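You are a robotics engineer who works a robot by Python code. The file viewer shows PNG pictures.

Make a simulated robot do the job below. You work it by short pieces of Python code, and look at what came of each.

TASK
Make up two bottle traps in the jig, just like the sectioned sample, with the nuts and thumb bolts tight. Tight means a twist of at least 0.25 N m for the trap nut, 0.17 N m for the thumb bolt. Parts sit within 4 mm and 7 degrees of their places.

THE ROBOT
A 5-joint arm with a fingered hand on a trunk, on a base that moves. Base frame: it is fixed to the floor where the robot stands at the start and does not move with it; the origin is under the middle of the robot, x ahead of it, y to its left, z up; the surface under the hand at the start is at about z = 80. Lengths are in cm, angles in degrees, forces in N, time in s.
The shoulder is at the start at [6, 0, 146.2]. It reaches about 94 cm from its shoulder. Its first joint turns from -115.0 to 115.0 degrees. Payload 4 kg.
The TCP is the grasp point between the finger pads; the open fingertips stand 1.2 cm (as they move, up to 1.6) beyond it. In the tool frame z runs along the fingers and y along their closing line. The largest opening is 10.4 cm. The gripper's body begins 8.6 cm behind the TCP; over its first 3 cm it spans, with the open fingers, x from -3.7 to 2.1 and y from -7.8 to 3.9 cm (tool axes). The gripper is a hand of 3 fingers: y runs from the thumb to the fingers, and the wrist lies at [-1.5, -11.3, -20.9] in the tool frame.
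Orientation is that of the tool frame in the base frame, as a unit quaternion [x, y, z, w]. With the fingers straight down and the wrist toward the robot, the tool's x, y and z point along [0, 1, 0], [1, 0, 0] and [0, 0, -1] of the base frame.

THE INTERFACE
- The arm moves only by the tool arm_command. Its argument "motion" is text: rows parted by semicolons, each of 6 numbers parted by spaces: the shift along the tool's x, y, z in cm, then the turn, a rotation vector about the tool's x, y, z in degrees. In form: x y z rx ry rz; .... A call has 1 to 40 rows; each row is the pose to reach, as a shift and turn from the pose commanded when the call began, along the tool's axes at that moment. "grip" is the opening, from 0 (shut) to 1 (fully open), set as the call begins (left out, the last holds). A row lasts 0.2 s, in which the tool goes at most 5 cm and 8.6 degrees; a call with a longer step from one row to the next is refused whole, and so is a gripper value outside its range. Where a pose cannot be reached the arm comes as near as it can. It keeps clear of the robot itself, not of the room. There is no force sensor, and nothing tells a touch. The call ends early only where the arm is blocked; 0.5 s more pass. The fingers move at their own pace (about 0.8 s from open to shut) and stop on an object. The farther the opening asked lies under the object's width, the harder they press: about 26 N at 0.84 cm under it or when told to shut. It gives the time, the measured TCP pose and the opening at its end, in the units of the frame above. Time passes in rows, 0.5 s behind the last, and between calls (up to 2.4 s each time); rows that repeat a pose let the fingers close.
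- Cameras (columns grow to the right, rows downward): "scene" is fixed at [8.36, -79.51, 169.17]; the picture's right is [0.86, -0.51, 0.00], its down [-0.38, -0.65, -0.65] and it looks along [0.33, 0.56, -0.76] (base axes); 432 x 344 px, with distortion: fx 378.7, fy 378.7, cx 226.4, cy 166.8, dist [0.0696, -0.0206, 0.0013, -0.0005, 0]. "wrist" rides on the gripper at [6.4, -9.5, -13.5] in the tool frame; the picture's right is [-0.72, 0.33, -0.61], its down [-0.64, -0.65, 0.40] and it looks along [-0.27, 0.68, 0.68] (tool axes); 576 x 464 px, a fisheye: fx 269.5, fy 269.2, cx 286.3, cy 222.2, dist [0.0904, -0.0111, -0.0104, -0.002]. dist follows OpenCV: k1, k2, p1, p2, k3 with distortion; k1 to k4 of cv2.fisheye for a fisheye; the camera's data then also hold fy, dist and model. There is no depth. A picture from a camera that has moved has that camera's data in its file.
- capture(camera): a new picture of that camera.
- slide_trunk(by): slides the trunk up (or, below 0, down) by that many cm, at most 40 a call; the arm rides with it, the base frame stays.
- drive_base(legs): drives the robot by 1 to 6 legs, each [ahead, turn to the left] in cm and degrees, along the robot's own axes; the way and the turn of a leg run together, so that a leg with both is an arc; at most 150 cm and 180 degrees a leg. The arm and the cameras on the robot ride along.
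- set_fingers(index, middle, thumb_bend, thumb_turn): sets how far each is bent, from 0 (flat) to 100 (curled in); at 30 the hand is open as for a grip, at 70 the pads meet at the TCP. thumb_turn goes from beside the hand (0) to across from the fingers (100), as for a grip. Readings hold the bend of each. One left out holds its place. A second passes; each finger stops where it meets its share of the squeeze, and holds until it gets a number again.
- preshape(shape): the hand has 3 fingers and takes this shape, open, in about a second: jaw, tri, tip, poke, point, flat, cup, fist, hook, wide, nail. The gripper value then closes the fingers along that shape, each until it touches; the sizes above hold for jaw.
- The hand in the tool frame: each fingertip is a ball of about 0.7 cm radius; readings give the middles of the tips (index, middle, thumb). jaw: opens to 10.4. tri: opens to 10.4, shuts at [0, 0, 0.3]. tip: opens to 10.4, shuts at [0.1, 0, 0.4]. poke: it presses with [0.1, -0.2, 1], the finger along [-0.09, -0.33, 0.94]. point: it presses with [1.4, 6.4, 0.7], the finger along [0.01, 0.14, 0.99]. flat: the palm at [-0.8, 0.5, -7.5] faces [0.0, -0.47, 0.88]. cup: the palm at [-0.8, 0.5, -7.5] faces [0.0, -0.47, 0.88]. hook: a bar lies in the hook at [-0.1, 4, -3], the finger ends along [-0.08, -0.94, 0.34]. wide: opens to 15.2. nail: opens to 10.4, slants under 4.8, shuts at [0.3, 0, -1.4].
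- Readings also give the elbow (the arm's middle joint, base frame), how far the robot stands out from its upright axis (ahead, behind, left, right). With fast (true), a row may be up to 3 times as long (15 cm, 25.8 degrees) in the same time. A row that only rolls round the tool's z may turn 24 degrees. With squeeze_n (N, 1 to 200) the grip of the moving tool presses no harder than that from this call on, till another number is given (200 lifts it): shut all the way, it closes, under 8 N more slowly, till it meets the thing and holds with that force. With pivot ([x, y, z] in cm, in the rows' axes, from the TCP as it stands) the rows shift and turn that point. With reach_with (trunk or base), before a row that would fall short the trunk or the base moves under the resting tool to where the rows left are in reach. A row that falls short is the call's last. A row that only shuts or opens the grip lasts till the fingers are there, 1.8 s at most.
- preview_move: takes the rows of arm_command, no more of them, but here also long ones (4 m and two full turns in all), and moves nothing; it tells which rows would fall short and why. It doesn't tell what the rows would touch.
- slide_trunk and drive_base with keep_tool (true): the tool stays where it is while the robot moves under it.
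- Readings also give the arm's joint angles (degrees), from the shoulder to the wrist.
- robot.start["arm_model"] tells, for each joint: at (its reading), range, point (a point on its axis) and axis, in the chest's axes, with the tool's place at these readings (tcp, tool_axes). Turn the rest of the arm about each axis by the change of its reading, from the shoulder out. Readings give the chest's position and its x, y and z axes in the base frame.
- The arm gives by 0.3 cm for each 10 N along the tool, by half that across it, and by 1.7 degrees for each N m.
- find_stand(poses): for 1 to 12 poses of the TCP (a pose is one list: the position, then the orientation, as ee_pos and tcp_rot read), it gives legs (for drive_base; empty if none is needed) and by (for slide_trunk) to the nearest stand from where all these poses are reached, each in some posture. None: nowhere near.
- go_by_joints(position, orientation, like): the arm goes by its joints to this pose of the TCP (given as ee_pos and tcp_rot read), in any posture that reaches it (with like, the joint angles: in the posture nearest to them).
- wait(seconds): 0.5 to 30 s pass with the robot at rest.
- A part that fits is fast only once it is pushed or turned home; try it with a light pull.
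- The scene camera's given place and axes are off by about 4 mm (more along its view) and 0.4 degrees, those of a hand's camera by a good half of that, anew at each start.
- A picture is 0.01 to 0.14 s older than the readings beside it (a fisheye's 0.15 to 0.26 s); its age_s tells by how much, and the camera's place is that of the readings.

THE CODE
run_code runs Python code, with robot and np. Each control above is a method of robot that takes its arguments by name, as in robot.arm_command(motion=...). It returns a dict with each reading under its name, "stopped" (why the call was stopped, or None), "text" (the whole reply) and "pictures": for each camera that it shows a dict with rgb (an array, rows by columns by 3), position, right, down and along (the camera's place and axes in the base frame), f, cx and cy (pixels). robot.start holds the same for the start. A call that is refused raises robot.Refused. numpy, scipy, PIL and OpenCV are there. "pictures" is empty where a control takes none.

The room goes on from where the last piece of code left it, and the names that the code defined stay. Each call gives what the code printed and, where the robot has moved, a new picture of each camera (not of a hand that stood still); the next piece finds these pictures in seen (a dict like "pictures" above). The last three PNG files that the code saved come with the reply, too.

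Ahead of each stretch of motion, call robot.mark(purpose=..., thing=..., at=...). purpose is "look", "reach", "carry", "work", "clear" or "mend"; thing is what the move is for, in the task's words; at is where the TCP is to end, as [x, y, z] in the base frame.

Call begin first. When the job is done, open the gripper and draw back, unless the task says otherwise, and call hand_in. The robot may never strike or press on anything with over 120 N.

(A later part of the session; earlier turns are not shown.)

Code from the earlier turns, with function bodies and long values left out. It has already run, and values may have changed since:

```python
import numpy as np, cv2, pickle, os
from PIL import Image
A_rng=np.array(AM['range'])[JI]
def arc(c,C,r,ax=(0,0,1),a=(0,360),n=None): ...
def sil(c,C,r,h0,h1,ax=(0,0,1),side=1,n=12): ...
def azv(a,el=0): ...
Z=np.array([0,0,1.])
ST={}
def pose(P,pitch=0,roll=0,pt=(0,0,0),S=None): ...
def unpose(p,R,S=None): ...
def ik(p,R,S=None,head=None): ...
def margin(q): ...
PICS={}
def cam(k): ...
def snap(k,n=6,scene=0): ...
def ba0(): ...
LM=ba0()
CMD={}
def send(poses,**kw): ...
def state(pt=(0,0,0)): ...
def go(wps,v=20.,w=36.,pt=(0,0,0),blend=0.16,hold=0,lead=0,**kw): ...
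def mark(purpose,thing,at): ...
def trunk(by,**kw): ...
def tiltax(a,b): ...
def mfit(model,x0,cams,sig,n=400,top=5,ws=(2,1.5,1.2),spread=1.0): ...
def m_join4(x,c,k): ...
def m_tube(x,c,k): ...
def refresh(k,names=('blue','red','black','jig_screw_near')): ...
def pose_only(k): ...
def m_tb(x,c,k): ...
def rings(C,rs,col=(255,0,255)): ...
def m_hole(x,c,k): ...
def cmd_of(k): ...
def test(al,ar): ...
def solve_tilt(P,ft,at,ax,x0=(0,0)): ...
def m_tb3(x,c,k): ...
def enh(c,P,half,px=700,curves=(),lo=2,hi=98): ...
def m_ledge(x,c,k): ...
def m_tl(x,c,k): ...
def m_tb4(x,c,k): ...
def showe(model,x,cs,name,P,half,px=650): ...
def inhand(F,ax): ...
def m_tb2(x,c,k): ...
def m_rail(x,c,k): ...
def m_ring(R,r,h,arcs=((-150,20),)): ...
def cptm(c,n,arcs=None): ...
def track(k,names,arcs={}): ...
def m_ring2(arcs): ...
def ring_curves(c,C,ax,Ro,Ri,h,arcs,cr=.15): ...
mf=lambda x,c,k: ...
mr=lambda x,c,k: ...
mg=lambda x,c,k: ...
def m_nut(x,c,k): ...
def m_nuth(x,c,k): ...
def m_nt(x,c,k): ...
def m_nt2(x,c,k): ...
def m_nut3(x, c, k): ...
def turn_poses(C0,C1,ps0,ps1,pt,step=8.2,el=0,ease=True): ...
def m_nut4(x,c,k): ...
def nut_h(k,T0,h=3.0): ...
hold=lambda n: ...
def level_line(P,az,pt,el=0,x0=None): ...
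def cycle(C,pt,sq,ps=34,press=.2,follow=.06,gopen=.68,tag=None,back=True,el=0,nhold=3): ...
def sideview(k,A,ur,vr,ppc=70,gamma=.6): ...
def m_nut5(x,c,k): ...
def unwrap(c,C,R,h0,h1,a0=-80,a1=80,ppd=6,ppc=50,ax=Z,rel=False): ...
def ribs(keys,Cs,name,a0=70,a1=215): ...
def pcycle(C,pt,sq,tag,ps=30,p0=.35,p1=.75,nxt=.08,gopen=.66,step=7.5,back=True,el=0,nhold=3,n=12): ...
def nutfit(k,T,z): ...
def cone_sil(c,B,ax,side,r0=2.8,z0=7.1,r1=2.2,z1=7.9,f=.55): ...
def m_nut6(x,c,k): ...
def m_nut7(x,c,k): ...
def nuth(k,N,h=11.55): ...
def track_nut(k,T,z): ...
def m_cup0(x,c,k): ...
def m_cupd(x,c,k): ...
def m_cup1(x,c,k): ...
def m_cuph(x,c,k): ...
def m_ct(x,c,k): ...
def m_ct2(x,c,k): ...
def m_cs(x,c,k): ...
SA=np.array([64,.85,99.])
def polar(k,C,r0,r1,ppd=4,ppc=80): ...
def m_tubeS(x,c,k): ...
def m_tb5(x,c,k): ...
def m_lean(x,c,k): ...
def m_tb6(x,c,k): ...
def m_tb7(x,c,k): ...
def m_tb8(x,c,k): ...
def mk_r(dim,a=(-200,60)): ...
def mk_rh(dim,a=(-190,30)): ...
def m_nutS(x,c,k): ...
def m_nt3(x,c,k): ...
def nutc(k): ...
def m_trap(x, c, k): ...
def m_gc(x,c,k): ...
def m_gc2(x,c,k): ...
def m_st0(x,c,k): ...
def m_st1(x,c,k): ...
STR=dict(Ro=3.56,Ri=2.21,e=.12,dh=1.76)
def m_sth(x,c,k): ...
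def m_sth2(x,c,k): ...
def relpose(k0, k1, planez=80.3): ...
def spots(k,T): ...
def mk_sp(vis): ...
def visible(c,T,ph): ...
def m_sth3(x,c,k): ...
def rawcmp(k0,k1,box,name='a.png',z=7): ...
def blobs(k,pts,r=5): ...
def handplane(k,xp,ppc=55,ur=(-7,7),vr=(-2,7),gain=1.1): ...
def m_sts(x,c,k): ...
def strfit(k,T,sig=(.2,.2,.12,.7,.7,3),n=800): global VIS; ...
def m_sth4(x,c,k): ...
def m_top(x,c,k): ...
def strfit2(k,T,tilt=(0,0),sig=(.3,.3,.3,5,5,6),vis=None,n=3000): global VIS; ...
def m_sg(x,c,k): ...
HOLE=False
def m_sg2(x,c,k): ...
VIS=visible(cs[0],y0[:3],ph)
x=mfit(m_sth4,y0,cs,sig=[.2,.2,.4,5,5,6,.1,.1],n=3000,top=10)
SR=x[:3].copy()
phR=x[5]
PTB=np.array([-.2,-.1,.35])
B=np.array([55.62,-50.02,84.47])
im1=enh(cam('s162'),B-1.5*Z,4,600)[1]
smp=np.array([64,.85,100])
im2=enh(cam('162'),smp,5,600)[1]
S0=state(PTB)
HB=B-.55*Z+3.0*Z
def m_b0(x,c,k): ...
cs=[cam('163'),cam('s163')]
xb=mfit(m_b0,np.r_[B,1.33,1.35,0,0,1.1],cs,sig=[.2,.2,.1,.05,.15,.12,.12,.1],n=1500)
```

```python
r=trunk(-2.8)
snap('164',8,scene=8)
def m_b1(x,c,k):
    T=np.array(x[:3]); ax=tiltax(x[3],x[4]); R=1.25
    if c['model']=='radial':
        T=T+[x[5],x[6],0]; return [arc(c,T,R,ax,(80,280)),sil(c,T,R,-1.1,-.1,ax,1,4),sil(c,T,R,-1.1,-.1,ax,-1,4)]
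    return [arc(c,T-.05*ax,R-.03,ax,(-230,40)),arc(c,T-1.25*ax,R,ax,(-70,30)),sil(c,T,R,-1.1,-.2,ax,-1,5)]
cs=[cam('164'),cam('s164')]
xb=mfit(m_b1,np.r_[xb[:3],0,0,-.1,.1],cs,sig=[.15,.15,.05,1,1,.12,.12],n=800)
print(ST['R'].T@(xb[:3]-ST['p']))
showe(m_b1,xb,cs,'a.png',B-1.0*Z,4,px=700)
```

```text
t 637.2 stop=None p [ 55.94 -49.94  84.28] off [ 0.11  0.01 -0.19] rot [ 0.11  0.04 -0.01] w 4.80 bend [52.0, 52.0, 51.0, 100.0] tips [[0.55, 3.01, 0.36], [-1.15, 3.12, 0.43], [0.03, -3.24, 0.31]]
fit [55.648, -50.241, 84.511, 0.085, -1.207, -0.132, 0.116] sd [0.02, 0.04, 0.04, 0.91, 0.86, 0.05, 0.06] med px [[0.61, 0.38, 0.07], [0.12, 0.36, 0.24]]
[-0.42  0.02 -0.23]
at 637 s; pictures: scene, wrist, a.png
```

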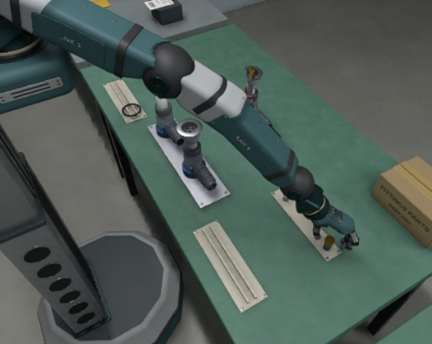

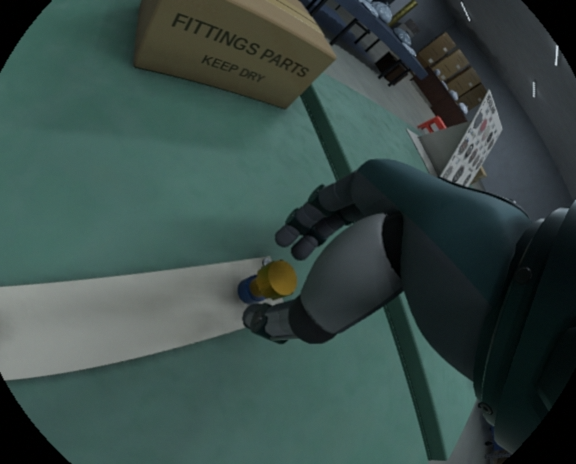

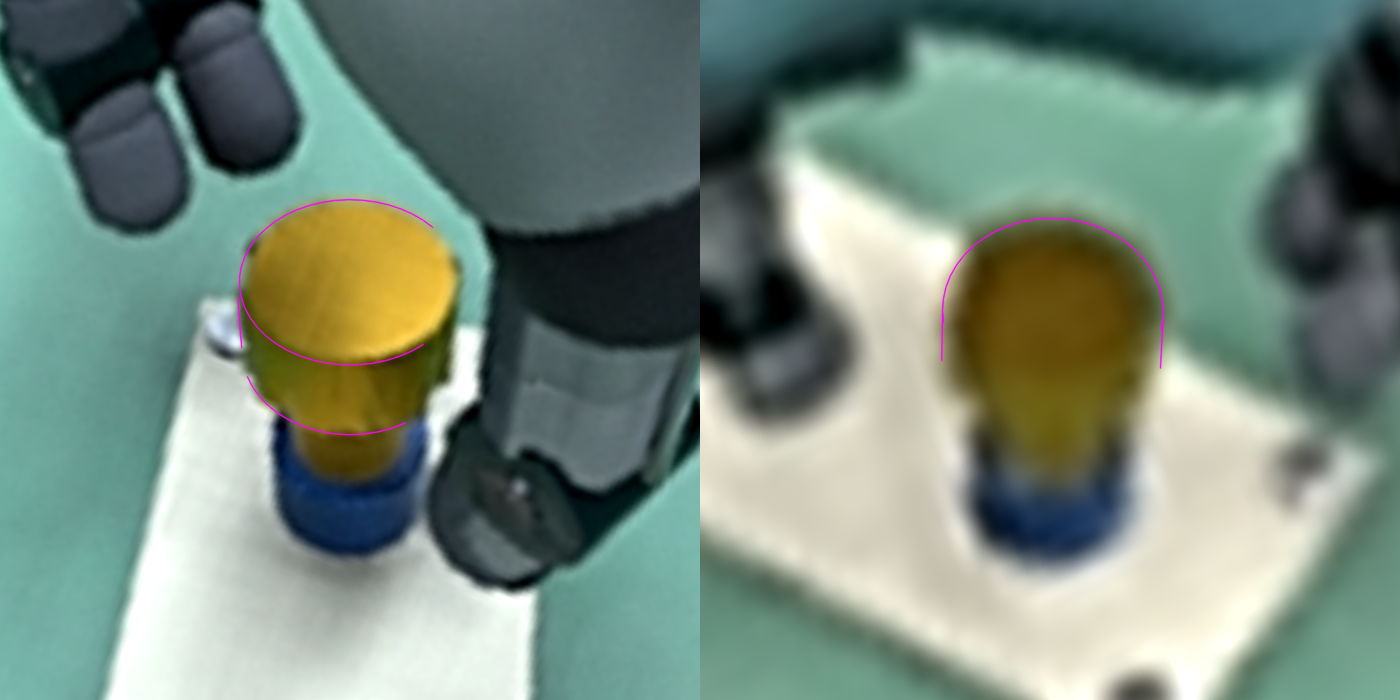

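```python
S0=state(PTB); P1=S0[:3]-.18*ST['R'][:,0]
r=send([pose(P1,0,0,PTB)]*4,grip=0,squeeze_n=12)
snap('165',8,scene=8)
cs=[cam('165'),cam('s165')]
xb=mfit(m_b1,np.r_[xb[:3],0,0,-.1,.1],cs,sig=[.15,.15,.05,3,3,.12,.12],n=800)
print(ST['R'].T@(xb[:3]-ST['p']))
showe(m_b1,xb,cs,'a.png',B-1.0*Z,4,px=700)
```

```text
t 638.5 stop=None p [ 55.75 -50.15  84.33] off [ 0.05 -0.07 -0.14] rot [-0.04  0.11 -0.05] w 1.99 bend [63.0, 65.0, 60.0, 100.0] tips [[0.62, 1.49, 0.4], [-1.11, 1.38, 0.4], [-0.01, -2.04, 0.23]]
fit [55.577, -50.451, 84.56, -0.68, -2.829, -0.117, 0.255] sd [0.02, 0.04, 0.04, 1.1, 0.81, 0.06, 0.06] med px [[0.25, 0.38, 0.17], [0.23, 0.59, 0.44]]
[-0.33  0.1  -0.23]
at 639 s; pictures: scene, wrist, a.png
```

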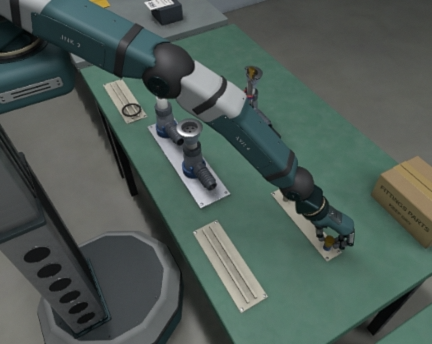

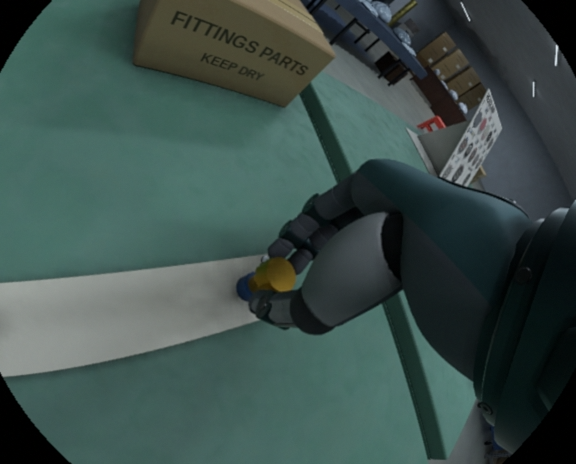

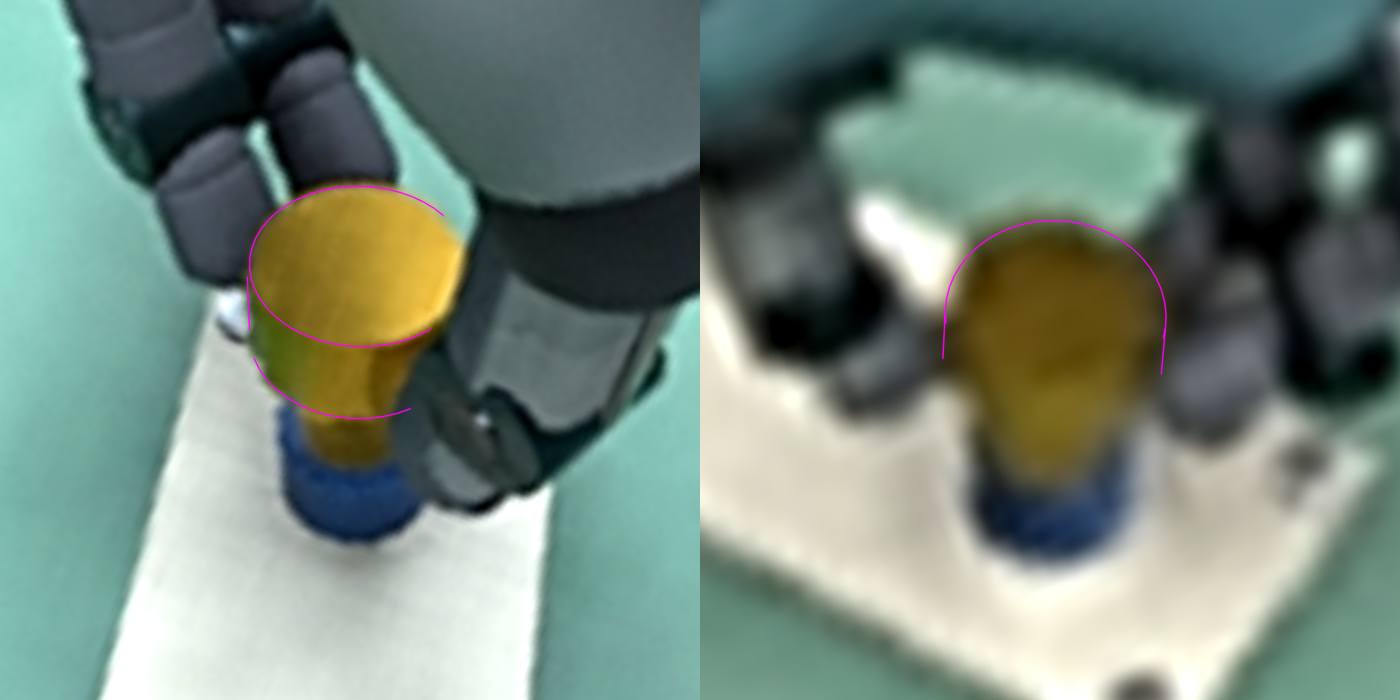

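```python
mark('carry','thumb bolt (right trap)',[37.6,-9.1,101.5])
r=trunk(6.8)
snap('166',10,scene=12)
cs=[cam('166'),cam('s166')]
showe(None,None,cs,'a.png',xb[:3]+5*Z,4,px=750)
rawcmp('165','166',(235,225,325,335),'b.png',8)
```

```text
t 640.0 stop=None p [ 55.84 -50.27  91.06] off [ 0.14 -0.19 -0.21] rot [ 0.02  0.26 -0.05] w 1.63 bend [65.0, 66.0, 62.0, 100.0] tips [[0.53, 1.35, 0.4], [-1.17, 1.31, 0.36], [-0.03, -1.88, 0.3]]
at 640 s; pictures: scene, wrist, a.png, b.png
```

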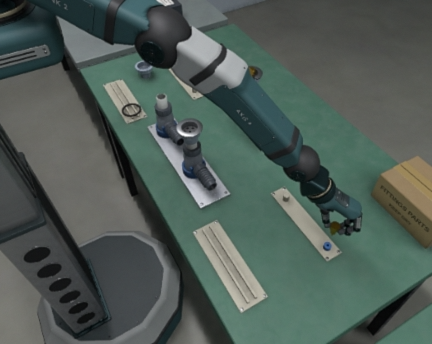

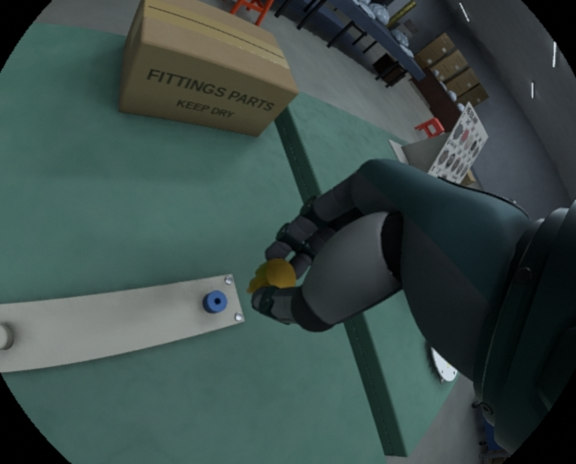

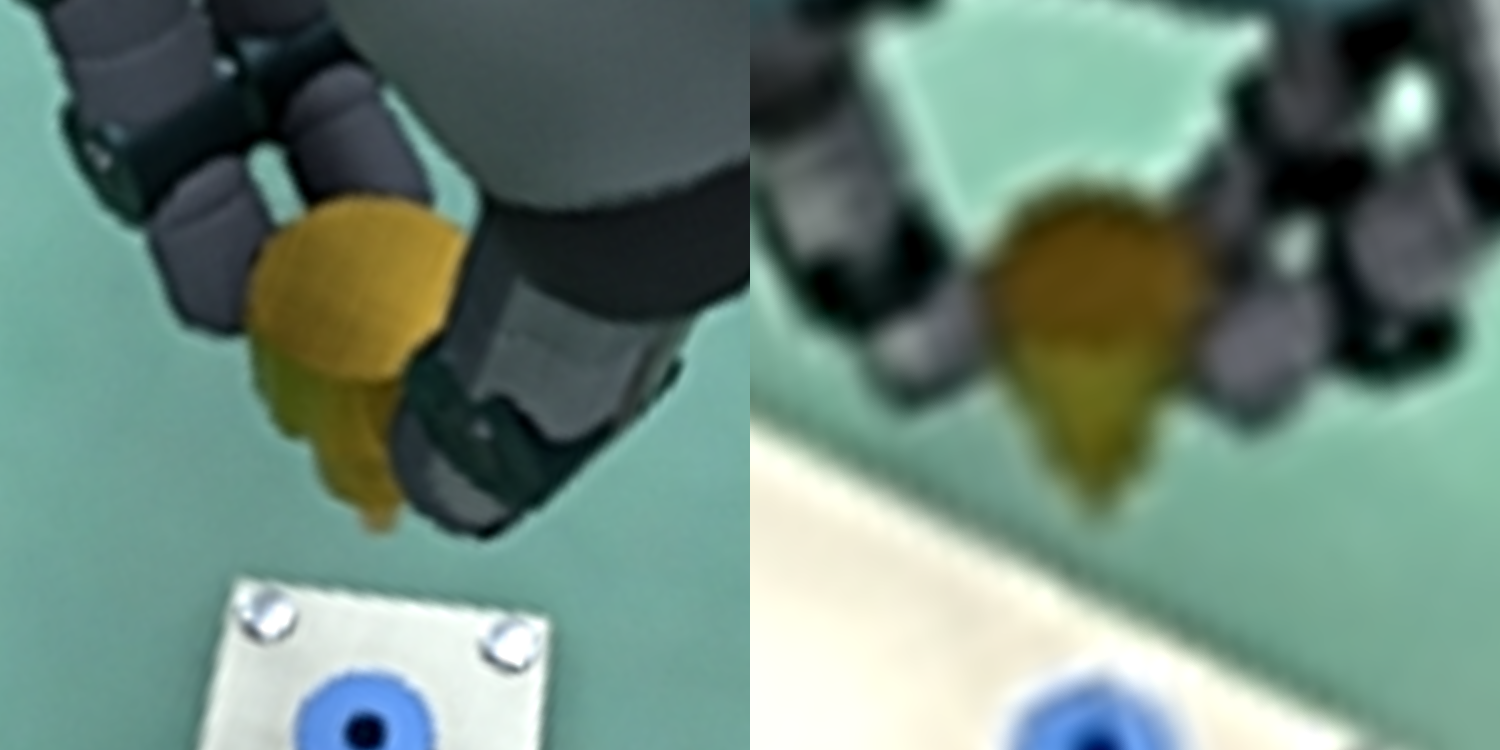

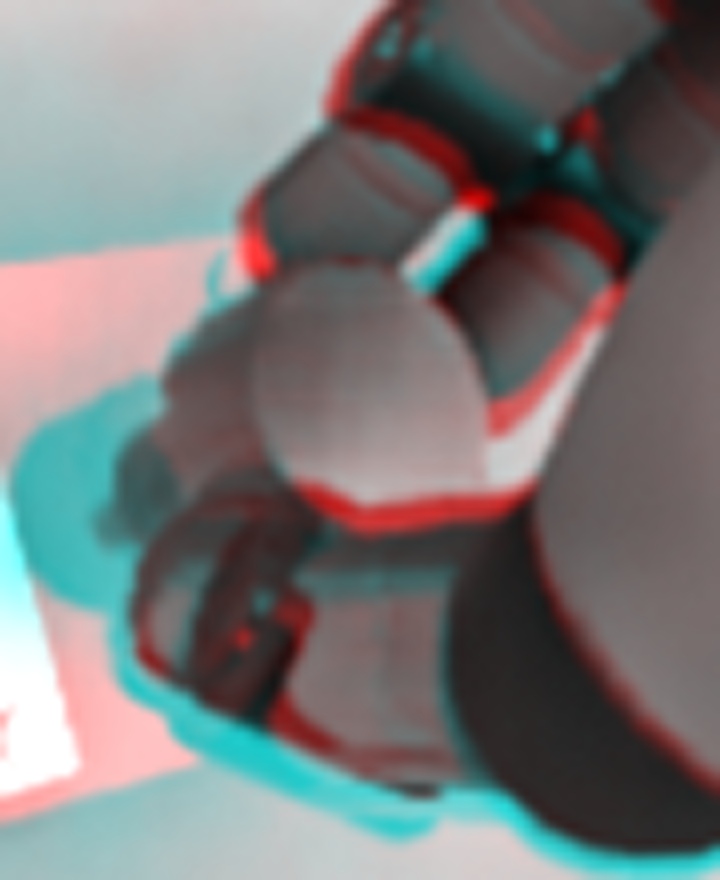

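```python
BL=dict(R=1.25,h=1.3,Rs=.73,hs=3.0,Rt=.29,L=4.25)
def m_b2(x,c,k):
    T=np.array(x[:3]); ax=tiltax(x[3],x[4]); R=BL['R']; hs=x[7]; L=x[8]
    if c['model']=='radial':
        T=T+[x[5],x[6],0]; return [arc(c,T,R,ax,(110,250)),arc(c,T,R,ax,(-50,50)),arc(c,T-hs*ax,BL['Rs'],ax,(-90,-35),n=4),arc(c,T-hs*ax,BL['Rs'],ax,(35,90),n=4),arc(c,T-L*ax,BL['Rt'],ax,(-70,70),n=5)]
    return [arc(c,T-.05*ax,R-.03,ax,(-220,10)),arc(c,T-BL['h']*ax,R,ax,(-80,-40)),sil(c,T,R,-1.1,-.4,ax,-1,5),arc(c,T-hs*ax,BL['Rs'],ax,(-90,-20),n=7),arc(c,T-L*ax,BL['Rt'],ax,(-80,70),n=7)]
T0=ST['p']+ST['R']@[-.33,.1,-.23]
xb=mfit(m_b2,np.r_[T0,0,0,-.1,.15,3.0,4.25],cs,sig=[.15,.15,.1,4,4,.15,.15,.1,.15],n=3000,top=10)
def bolt_inhand(xb,k):
    st=PICS[k]['st']; ax=tiltax(xb[3],xb[4]); q=st['R'].T@(xb[:3]-st['p']); a=st['R'].T@ax
    print('top in hand',q,'axis',a,'tip in hand',q-BL['L']*a,'tip',xb[:3]-BL['L']*ax); return q,a
qb,ab=bolt_inhand(xb,'166')
showe(m_b2,xb,cs,'a.png',xb[:3]-2*Z,3,px=750)
```

```text
fit [55.611, -50.372, 91.191, 2.133, -1.279, 0.058, 0.161, 2.944, 4.021] sd [0.02, 0.05, 0.07, 0.64, 0.63, 0.06, 0.09, 0.06, 0.07] med px [[0.2, 0.27, 0.45, 0.05, 0.23], [0.35, 0.53, 0.13, 0.53, 0.39]]
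top in hand [-0.24 -0.08 -0.13] axis [ 0.01  0.04 -1.  ] tip in hand [-0.27 -0.25  4.12] tip [ 55.45 -50.28  86.95]
at 640 s; pictures: a.png
```

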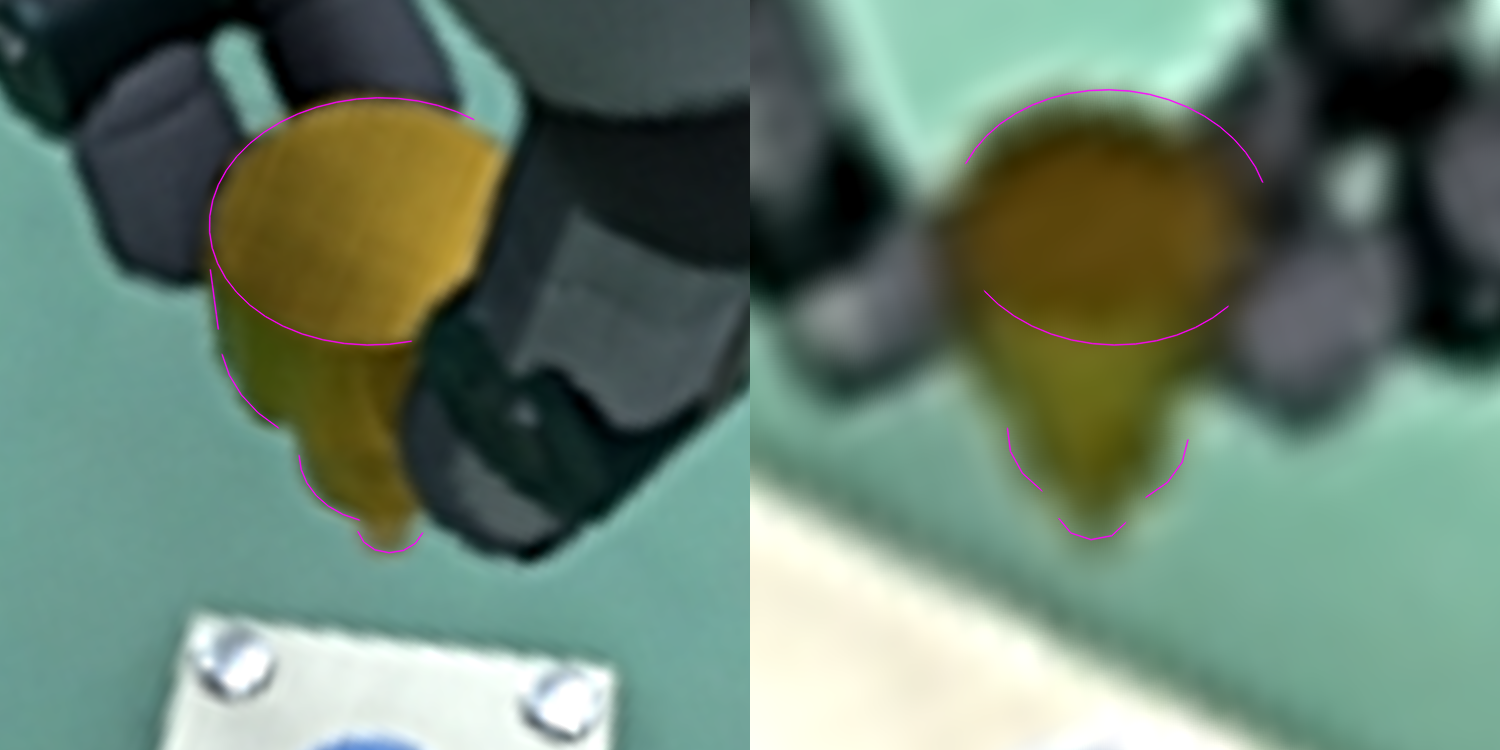

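```python
BL['L']=4.15
FT=qb-BL['L']*ab; AT=ab.copy()
H=np.array([37.45,-9.15,98.5]); v=solve_tilt(H,FT,AT,Z); print(v,FT)
mark('carry','thumb bolt (right trap)',pose(H,*v,FT)[0])
r=go([([51,-39,98],*v),([40.5,-15,101.3],*v),(H+[0.2,-.4,2.6],*v,12),(H,*v,5)],v=20,pt=FT,blend=.22)
snap('167',10,scene=16)
cs=[cam('167'),cam('s167')]
showe(None,None,cs,'a.png',H+1*Z,4.5,px=750)
rawcmp('166','167',(235,225,325,335),'b.png',8)
```

```text
[-2.21  0.78] [-0.27 -0.24  4.02]
t 644.4 stop=None p [ 37.52  -8.97 102.42] off [-0.09 -0.02 -0.11] rot [ 0.09  0.3  -0.11] w 1.64 bend [65.0, 66.0, 62.0, 100.0] tips [[0.55, 1.33, 0.4], [-1.17, 1.31, 0.36], [-0.03, -1.88, 0.3]]
at 644 s; pictures: scene, wrist, a.png, b.png
```

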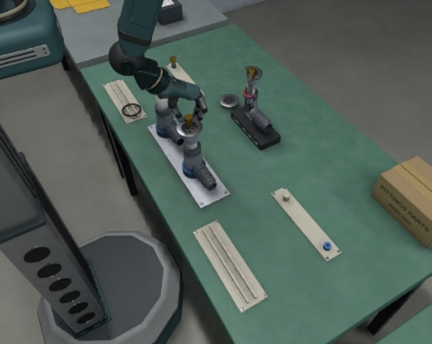

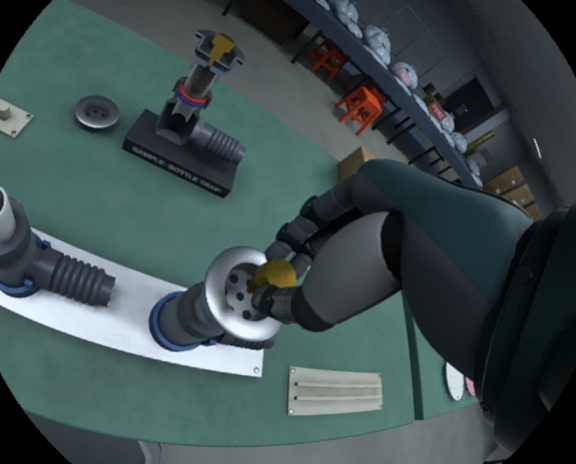

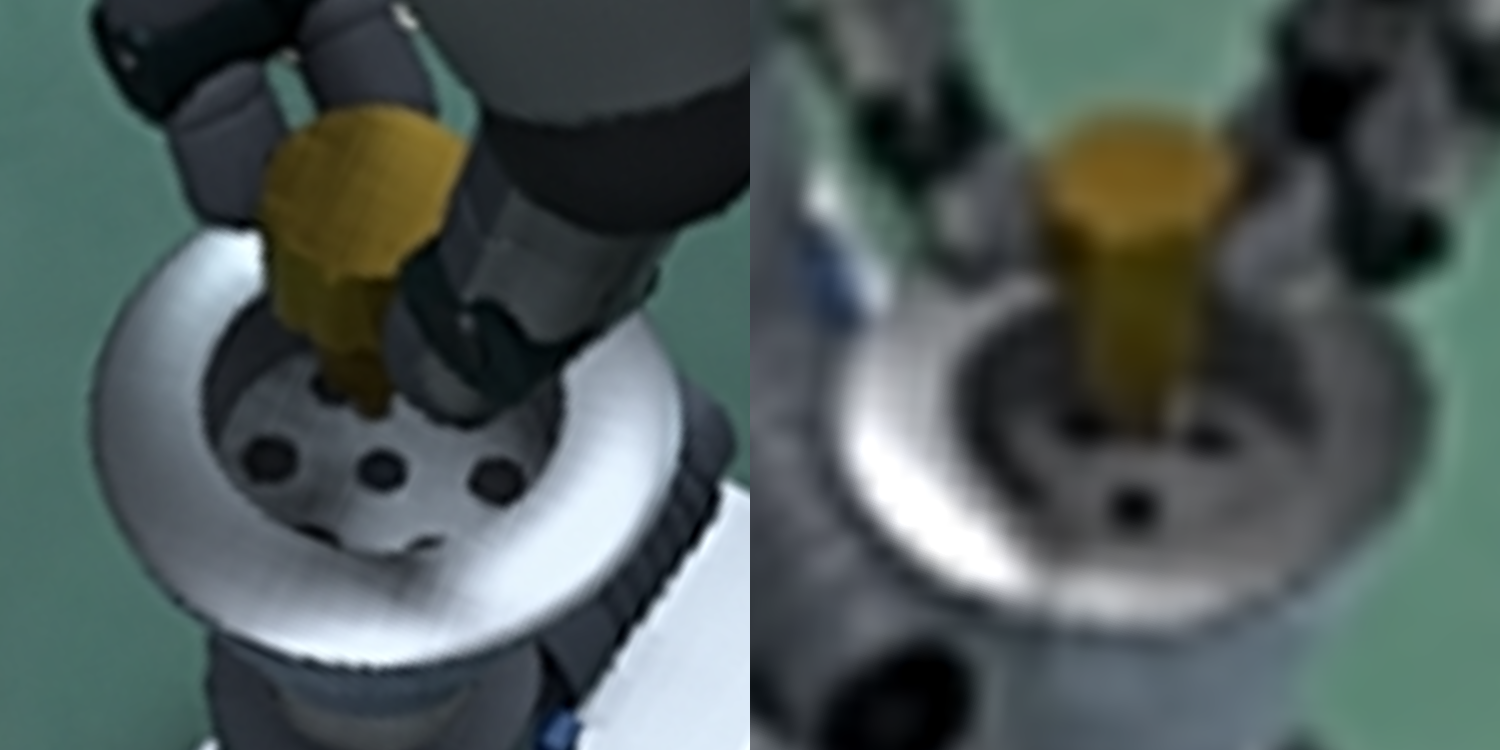

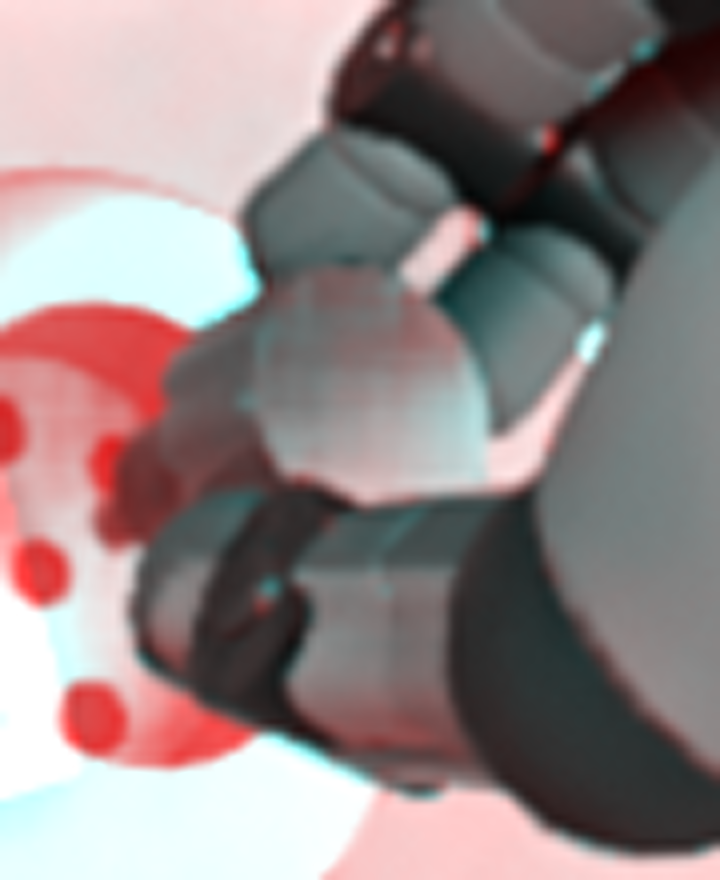

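```python
def m_bs(x,c,k):
    # bolt tip Q, tilt; strainer top T, phase; scene offset
    Q=np.array(x[:3]); ax=tiltax(x[3],x[4]); T=np.array(x[5:8]); R=BL['R']; L=BL['L']; hs=2.95; D=STR
    if c['model']=='radial':
        o=np.array([x[9],x[10],0]); Q=Q+o; T=T+o; Tp=Q+L*ax
        return [arc(c,Tp,R,ax,(115,245)),arc(c,Tp,R,ax,(-60,60)),sil(c,Tp,BL['Rs'],-2.7,-1.9,ax,1,4),sil(c,Tp,BL['Rs'],-2.7,-1.9,ax,-1,4),arc(c,T-.12*Z,3.56,a=(-90,110)),arc(c,T,2.18,a=(-110,110))]+([arc(c,T-D['dh']*Z,.35,n=10)] if HOLE else [])
    Tp=Q+L*ax
    o=[arc(c,Tp-.05*ax,R-.03,ax,(-220,-30)),arc(c,Tp-hs*ax,BL['Rs'],ax,(-90,-25),n=7),arc(c,T-.12*Z,3.55,a=(-150,-90)),arc(c,T-.2*Z,3.55,a=(-80,80)),arc(c,T,D['Ri'],a=(-140,SA))]
    if HOLE: o+=[arc(c,Q+.05*ax,BL['Rt'],ax,(-80,70),n=7),arc(c,T-D['dh']*Z,.35,a=HA,n=12)]
    return o+[arc(c,T-D['dh']*Z+1.49*azv(x[8]+60*i),.37,n=12) for i in VIS]
HOLE=True; SA=90; HA=(0,360)
def viss(c,T,ph_,Q):
    o=[]
    for i in visible(c,T,ph_):
        d=azv(ph_+60*i); u=c['position']-T; u[2]=0; u/=np.linalg.norm(u)
        if abs(d@u)<.55: o.append(i)
    return o
VIS=viss(cs[0],SR,phR,H); print(VIS)
y=mfit(m_bs,np.r_[H-.1*Z,0,0,SR,phR,.05,-.15],cs,sig=[.15,.15,.15,1.5,1.5,.15,.15,.06,3,.12,.12],n=3000,top=10)
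print('tip - hole',y[:3]-(y[5:8]-STR['dh']*Z))
showe(m_bs,y,cs,'a.png',H+1*Z,4.0,px=750)
```

```text
[0, 3]
fit [37.489, -9.294, 98.593, 0.983, 2.004, 37.346, -9.182, 99.211, 30.695, 0.119, -0.223] sd [0.06, 0.04, 0.05, 1.02, 0.77, 0.02, 0.02, 0.04, 0.63, 0.03, 0.06] med px [[0.24, 0.36, 0.7, 0.45, 0.09, 0.68, 0.27, 0.1, 0.11], [0.11, 0.38, 0.52, 0.14, 0.18, 0.37, 0.15]]
tip - hole [ 0.14 -0.11  1.16]
at 644 s; pictures: a.png
```

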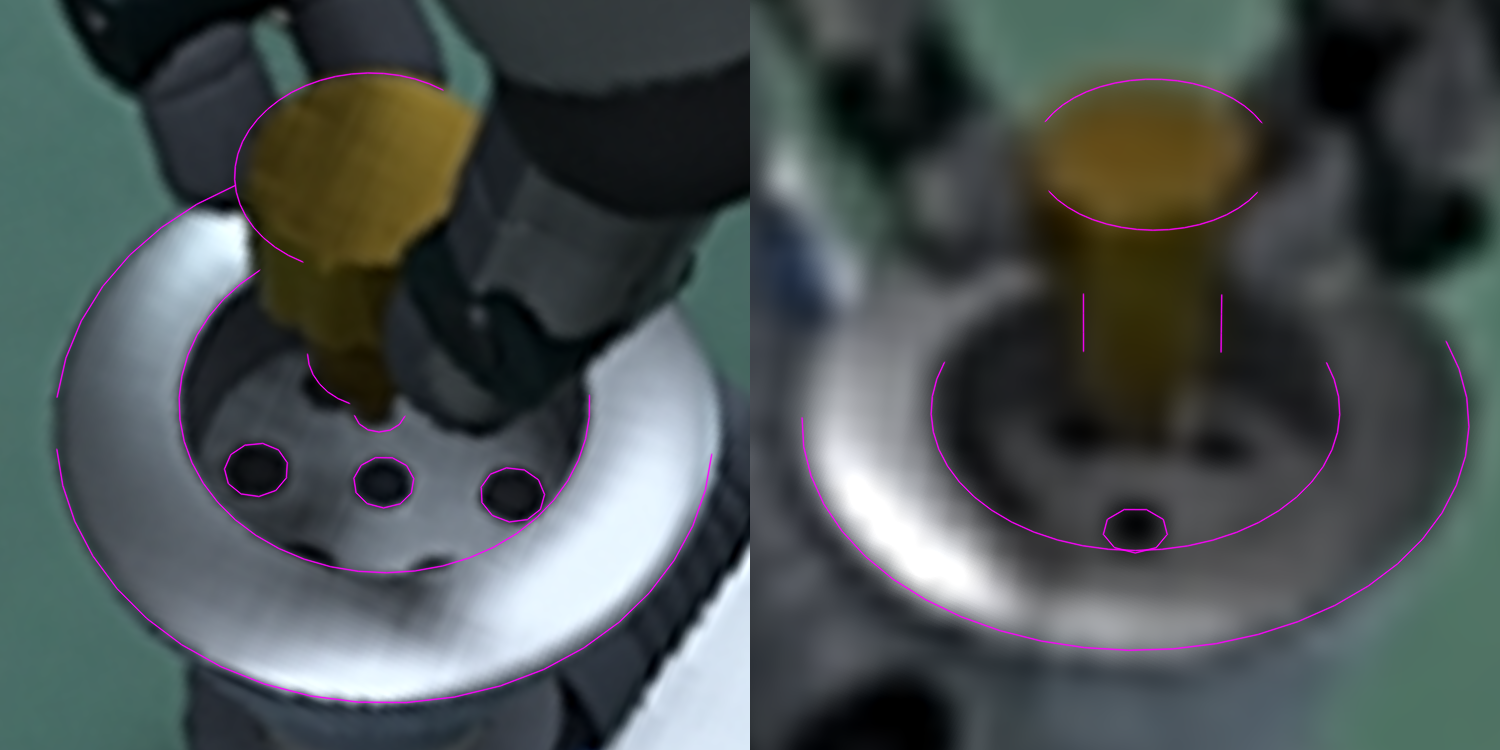

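```python
S0=state(FT); d=np.array([-.14,.04,-.85])
r=go([(S0[:3]+d,*S0[3:])],v=2.5,pt=FT)
snap('168',12,scene=16)
cs=[cam('168'),cam('s168')]
y0=y.copy(); y0[:3]+=d; HOLE=False
y=mfit(m_bs,y0,cs,sig=[.12,.12,.12,.7,.7,.12,.12,.05,2,.1,.1],n=2000,top=8)
print('tip - hole',y[:3]-(y[5:8]-STR['dh']*Z))
HOLE=True
Q=y[5:8]-STR['dh']*Z
Image.fromarray(np.vstack([np.hstack([enh(c,Q+.8*Z,2.5,600,curves=cv(c,k))[1] for k,c in enumerate(cs)]) for cv in (lambda c,k:m_bs(y,c,k),lambda c,k:[])])).save('a.png')
```

```text
t 645.9 stop=None p [ 37.51  -8.91 101.59] off [ 0.04  0.   -0.09] rot [ 0.11  0.3  -0.09] w 1.65 bend [65.0, 66.0, 60.0, 100.0] tips [[0.62, 1.39, 0.37], [-1.17, 1.31, 0.36], [0.12, -1.86, 0.3]]
fit [37.422, -9.154, 97.744, 1.081, 2.06, 37.529, -9.2, 99.225, 30.567, -0.011, -0.234] sd [0.04, 0.04, 0.04, 0.62, 0.51, 0.02, 0.02, 0.04, 0.65, 0.03, 0.06] med px [[0.17, 0.2, 0.66, 0.47, 0.15, 0.08, 0.27], [0.18, 0.18, 0.13, 0.26, 0.14, 0.49]]
tip - hole [-0.11  0.05  0.3 ]
at 646 s; pictures: scene, wrist, a.png
```

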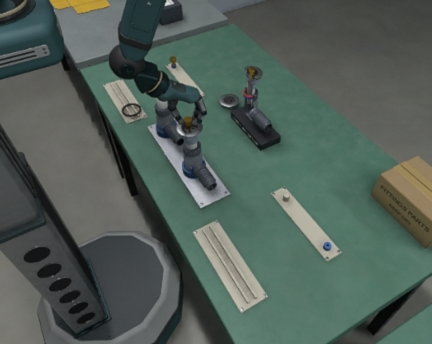

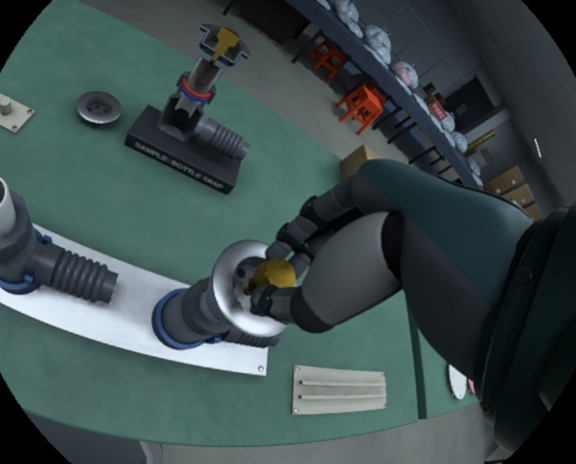

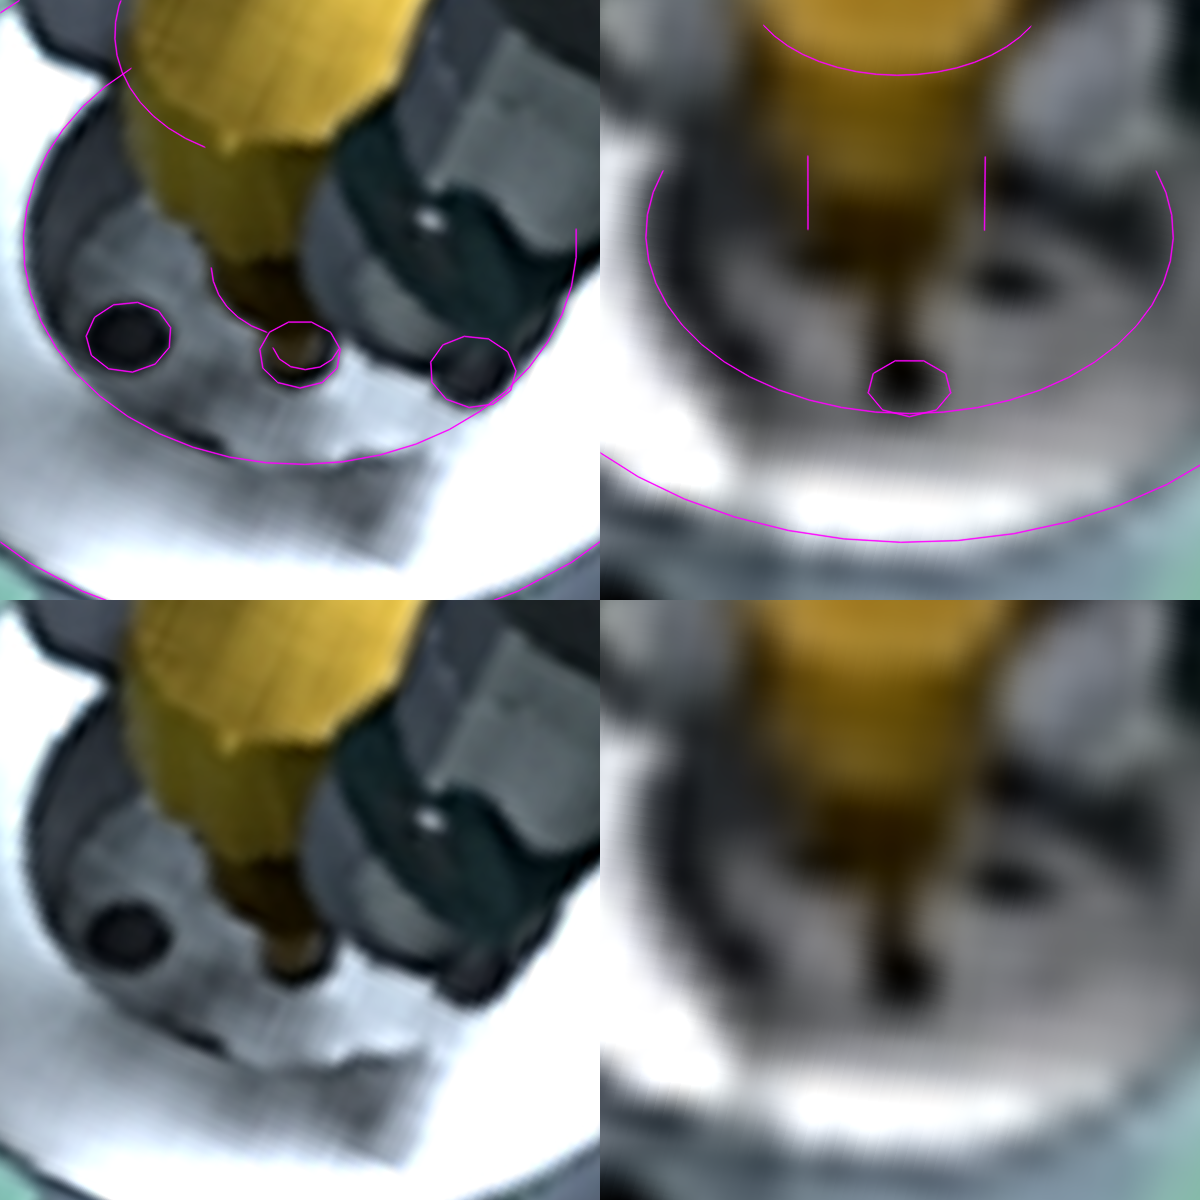

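```python
S0=state(FT); d=np.array([.07,-.08,-.7])
r=go([(S0[:3]+[.07,-.08,-.15],*S0[3:]),(S0[:3]+d,*S0[3:])],v=1.2,pt=FT)
snap('169',12,scene=16)
cs=[cam('169'),cam('s169')]
y0=y.copy(); y0[:3]+=d; HOLE=False; VIS=[i for i in VIS if (azv(phR+60*i)@[.76,.65,0])>0]; SA=-20
y=mfit(m_bs,y0,cs,sig=[.12,.12,.2,.7,.7,.12,.12,.05,2,.1,.1],n=2000,top=8)
print('tip - hole',y[:3]-(y[5:8]-STR['dh']*Z))
Q=y[5:8]-STR['dh']*Z
Image.fromarray(np.vstack([np.hstack([enh(c,Q+1.5*Z,3,600,curves=cv(c,k))[1] for k,c in enumerate(cs)]) for cv in (lambda c,k:m_bs(y,c,k),lambda c,k:[])])).save('a.png')
rawcmp('168','169',(205,225,325,345),'b.png',8)
```

```text
t 647.5 stop=None p [ 37.71  -9.13 100.87] off [ 0.17 -0.14 -0.1 ] rot [-0.01  0.07  0.01] w 1.65 bend [65.0, 66.0, 60.0, 100.0] tips [[0.62, 1.39, 0.37], [-1.17, 1.31, 0.36], [0.12, -1.86, 0.3]]
fit [37.433, -9.258, 97.146, 1.054, 2.02, 37.565, -9.28, 99.259, 30.669, -0.069, -0.18] sd [0.04, 0.04, 0.05, 0.6, 0.52, 0.02, 0.02, 0.04, 0.95, 0.04, 0.06] med px [[0.34, 0.17, 0.77, 0.36, 0.21, 0.04], [0.2, 0.15, 0.33, 0.47, 0.18, 0.74]]
tip - hole [-0.13  0.02 -0.33]
at 647 s; pictures: scene, wrist, a.png, b.png
```

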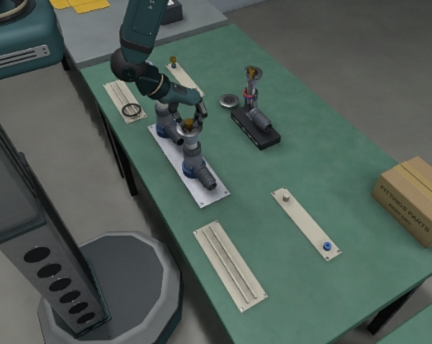

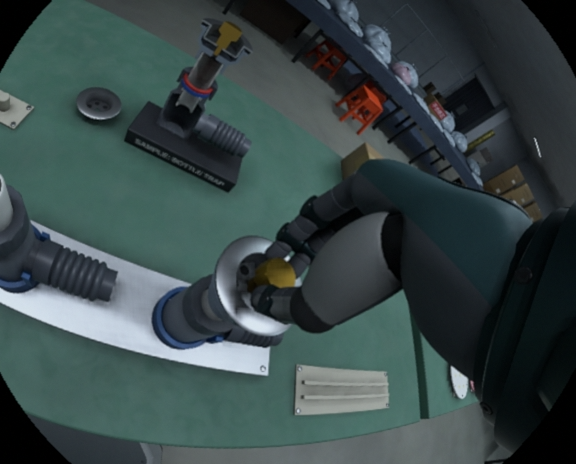

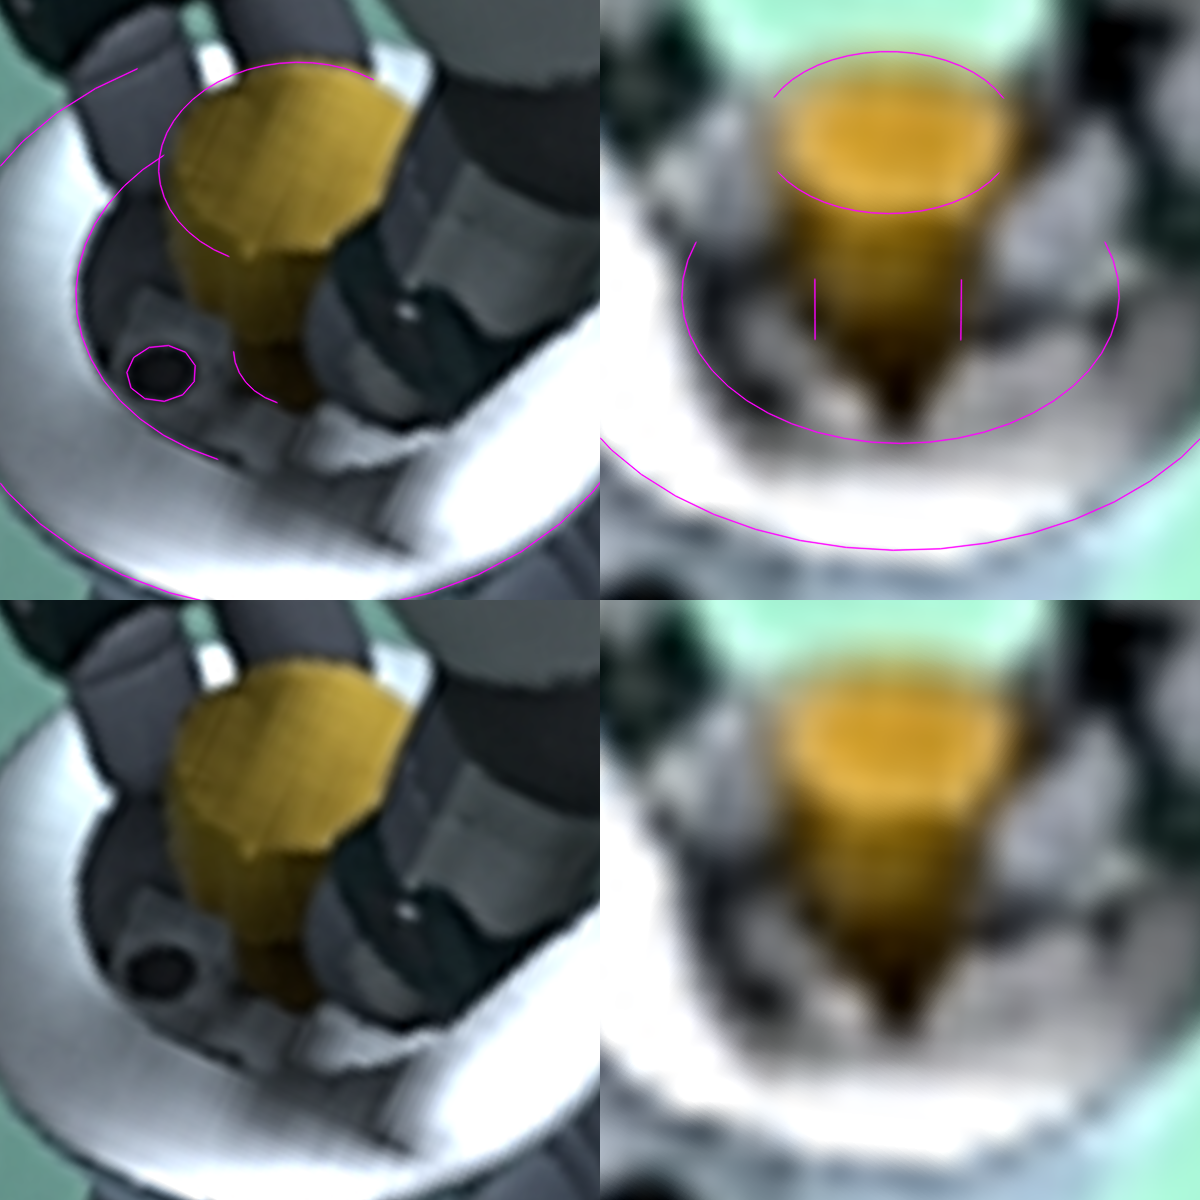

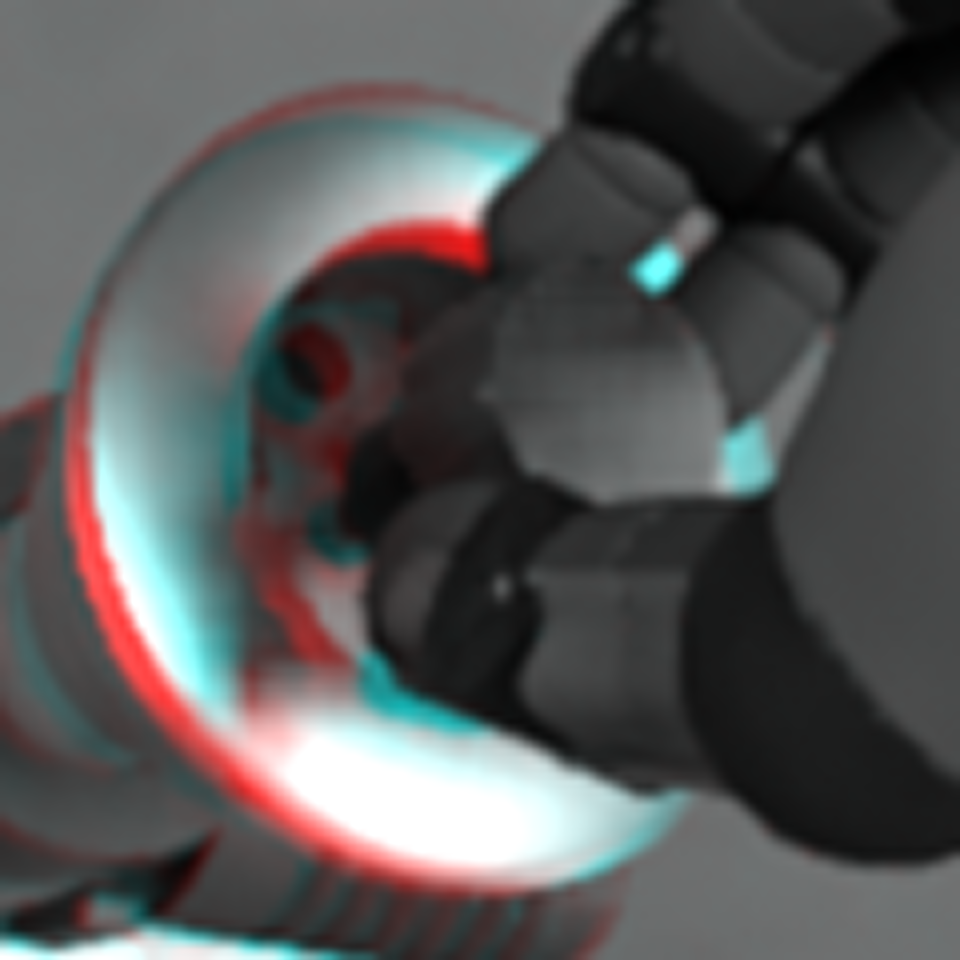

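```python
S0=state(FT); d=np.array([0,0,-.85])
r=go([(S0[:3]+d,*S0[3:])],v=1.5,pt=FT)
snap('170',12,scene=16)
cs=[cam('170'),cam('s170')]
def m_bs2(x,c,k):
    # bolt top B, tilt; strainer top T, phase; scene offset
    Tp=np.array(x[:3]); ax=tiltax(x[3],x[4]); T=np.array(x[5:8]); R=BL['R']; D=STR
    if c['model']=='radial':
        o=np.array([x[9],x[10],0]); Tp=Tp+o; T=T+o
        return [arc(c,Tp,R,ax,(115,245)),arc(c,Tp,R,ax,(-60,60)),arc(c,T-.12*Z,3.56,a=(-70,70)),arc(c,T,2.18,a=(-80,60))]
    return [arc(c,Tp-.05*ax,R-.03,ax,(-220,-30)),arc(c,T-.12*Z,3.55,a=(-125,-90)),arc(c,T-.2*Z,3.55,a=(-80,30)),arc(c,T,D['Ri'],a=(-110,-20))]+[arc(c,T-D['dh']*Z+1.49*azv(x[8]+60*i),.37,n=12) for i in VIS]
y0=y.copy(); y0[:3]+=d+BL['L']*tiltax(y[3],y[4])
y=mfit(m_bs2,y0,cs,sig=[.12,.12,.2,.7,.7,.12,.12,.05,2,.1,.1],n=2000,top=8)
print('top - strainer',y[:3]-y[5:8])
Q=y[5:8]
Image.fromarray(np.vstack([np.hstack([enh(c,Q,4,600,curves=cv(c,k))[1] for k,c in enumerate(cs)]) for cv in (lambda c,k:m_bs2(y,c,k),)])).save('a.png')
rawcmp('169','170',(205,225,325,345),'b.png',8)
```

```text
t 648.9 stop=None p [ 37.56  -8.93 100.26] off [0.02 0.06 0.14] rot [-0.    0.07  0.01] w 1.76 bend [65.0, 66.0, 61.0, 100.0] tips [[0.62, 1.28, 0.4], [-1.06, 1.24, 0.39], [0.12, -1.84, 0.15]]
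fit [37.442, -9.186, 100.846, 1.086, 2.291, 37.434, -9.284, 99.249, 30.776, -0.014, -0.143] sd [0.04, 0.04, 0.05, 0.68, 0.66, 0.02, 0.02, 0.04, 0.98, 0.05, 0.06] med px [[0.26, 0.76, 0.28, 0.22, 0.05], [0.58, 0.18, 0.13, 0.54]]
top - strainer [0.01 0.1  1.6 ]
at 649 s; pictures: scene, wrist, a.png, b.png
```

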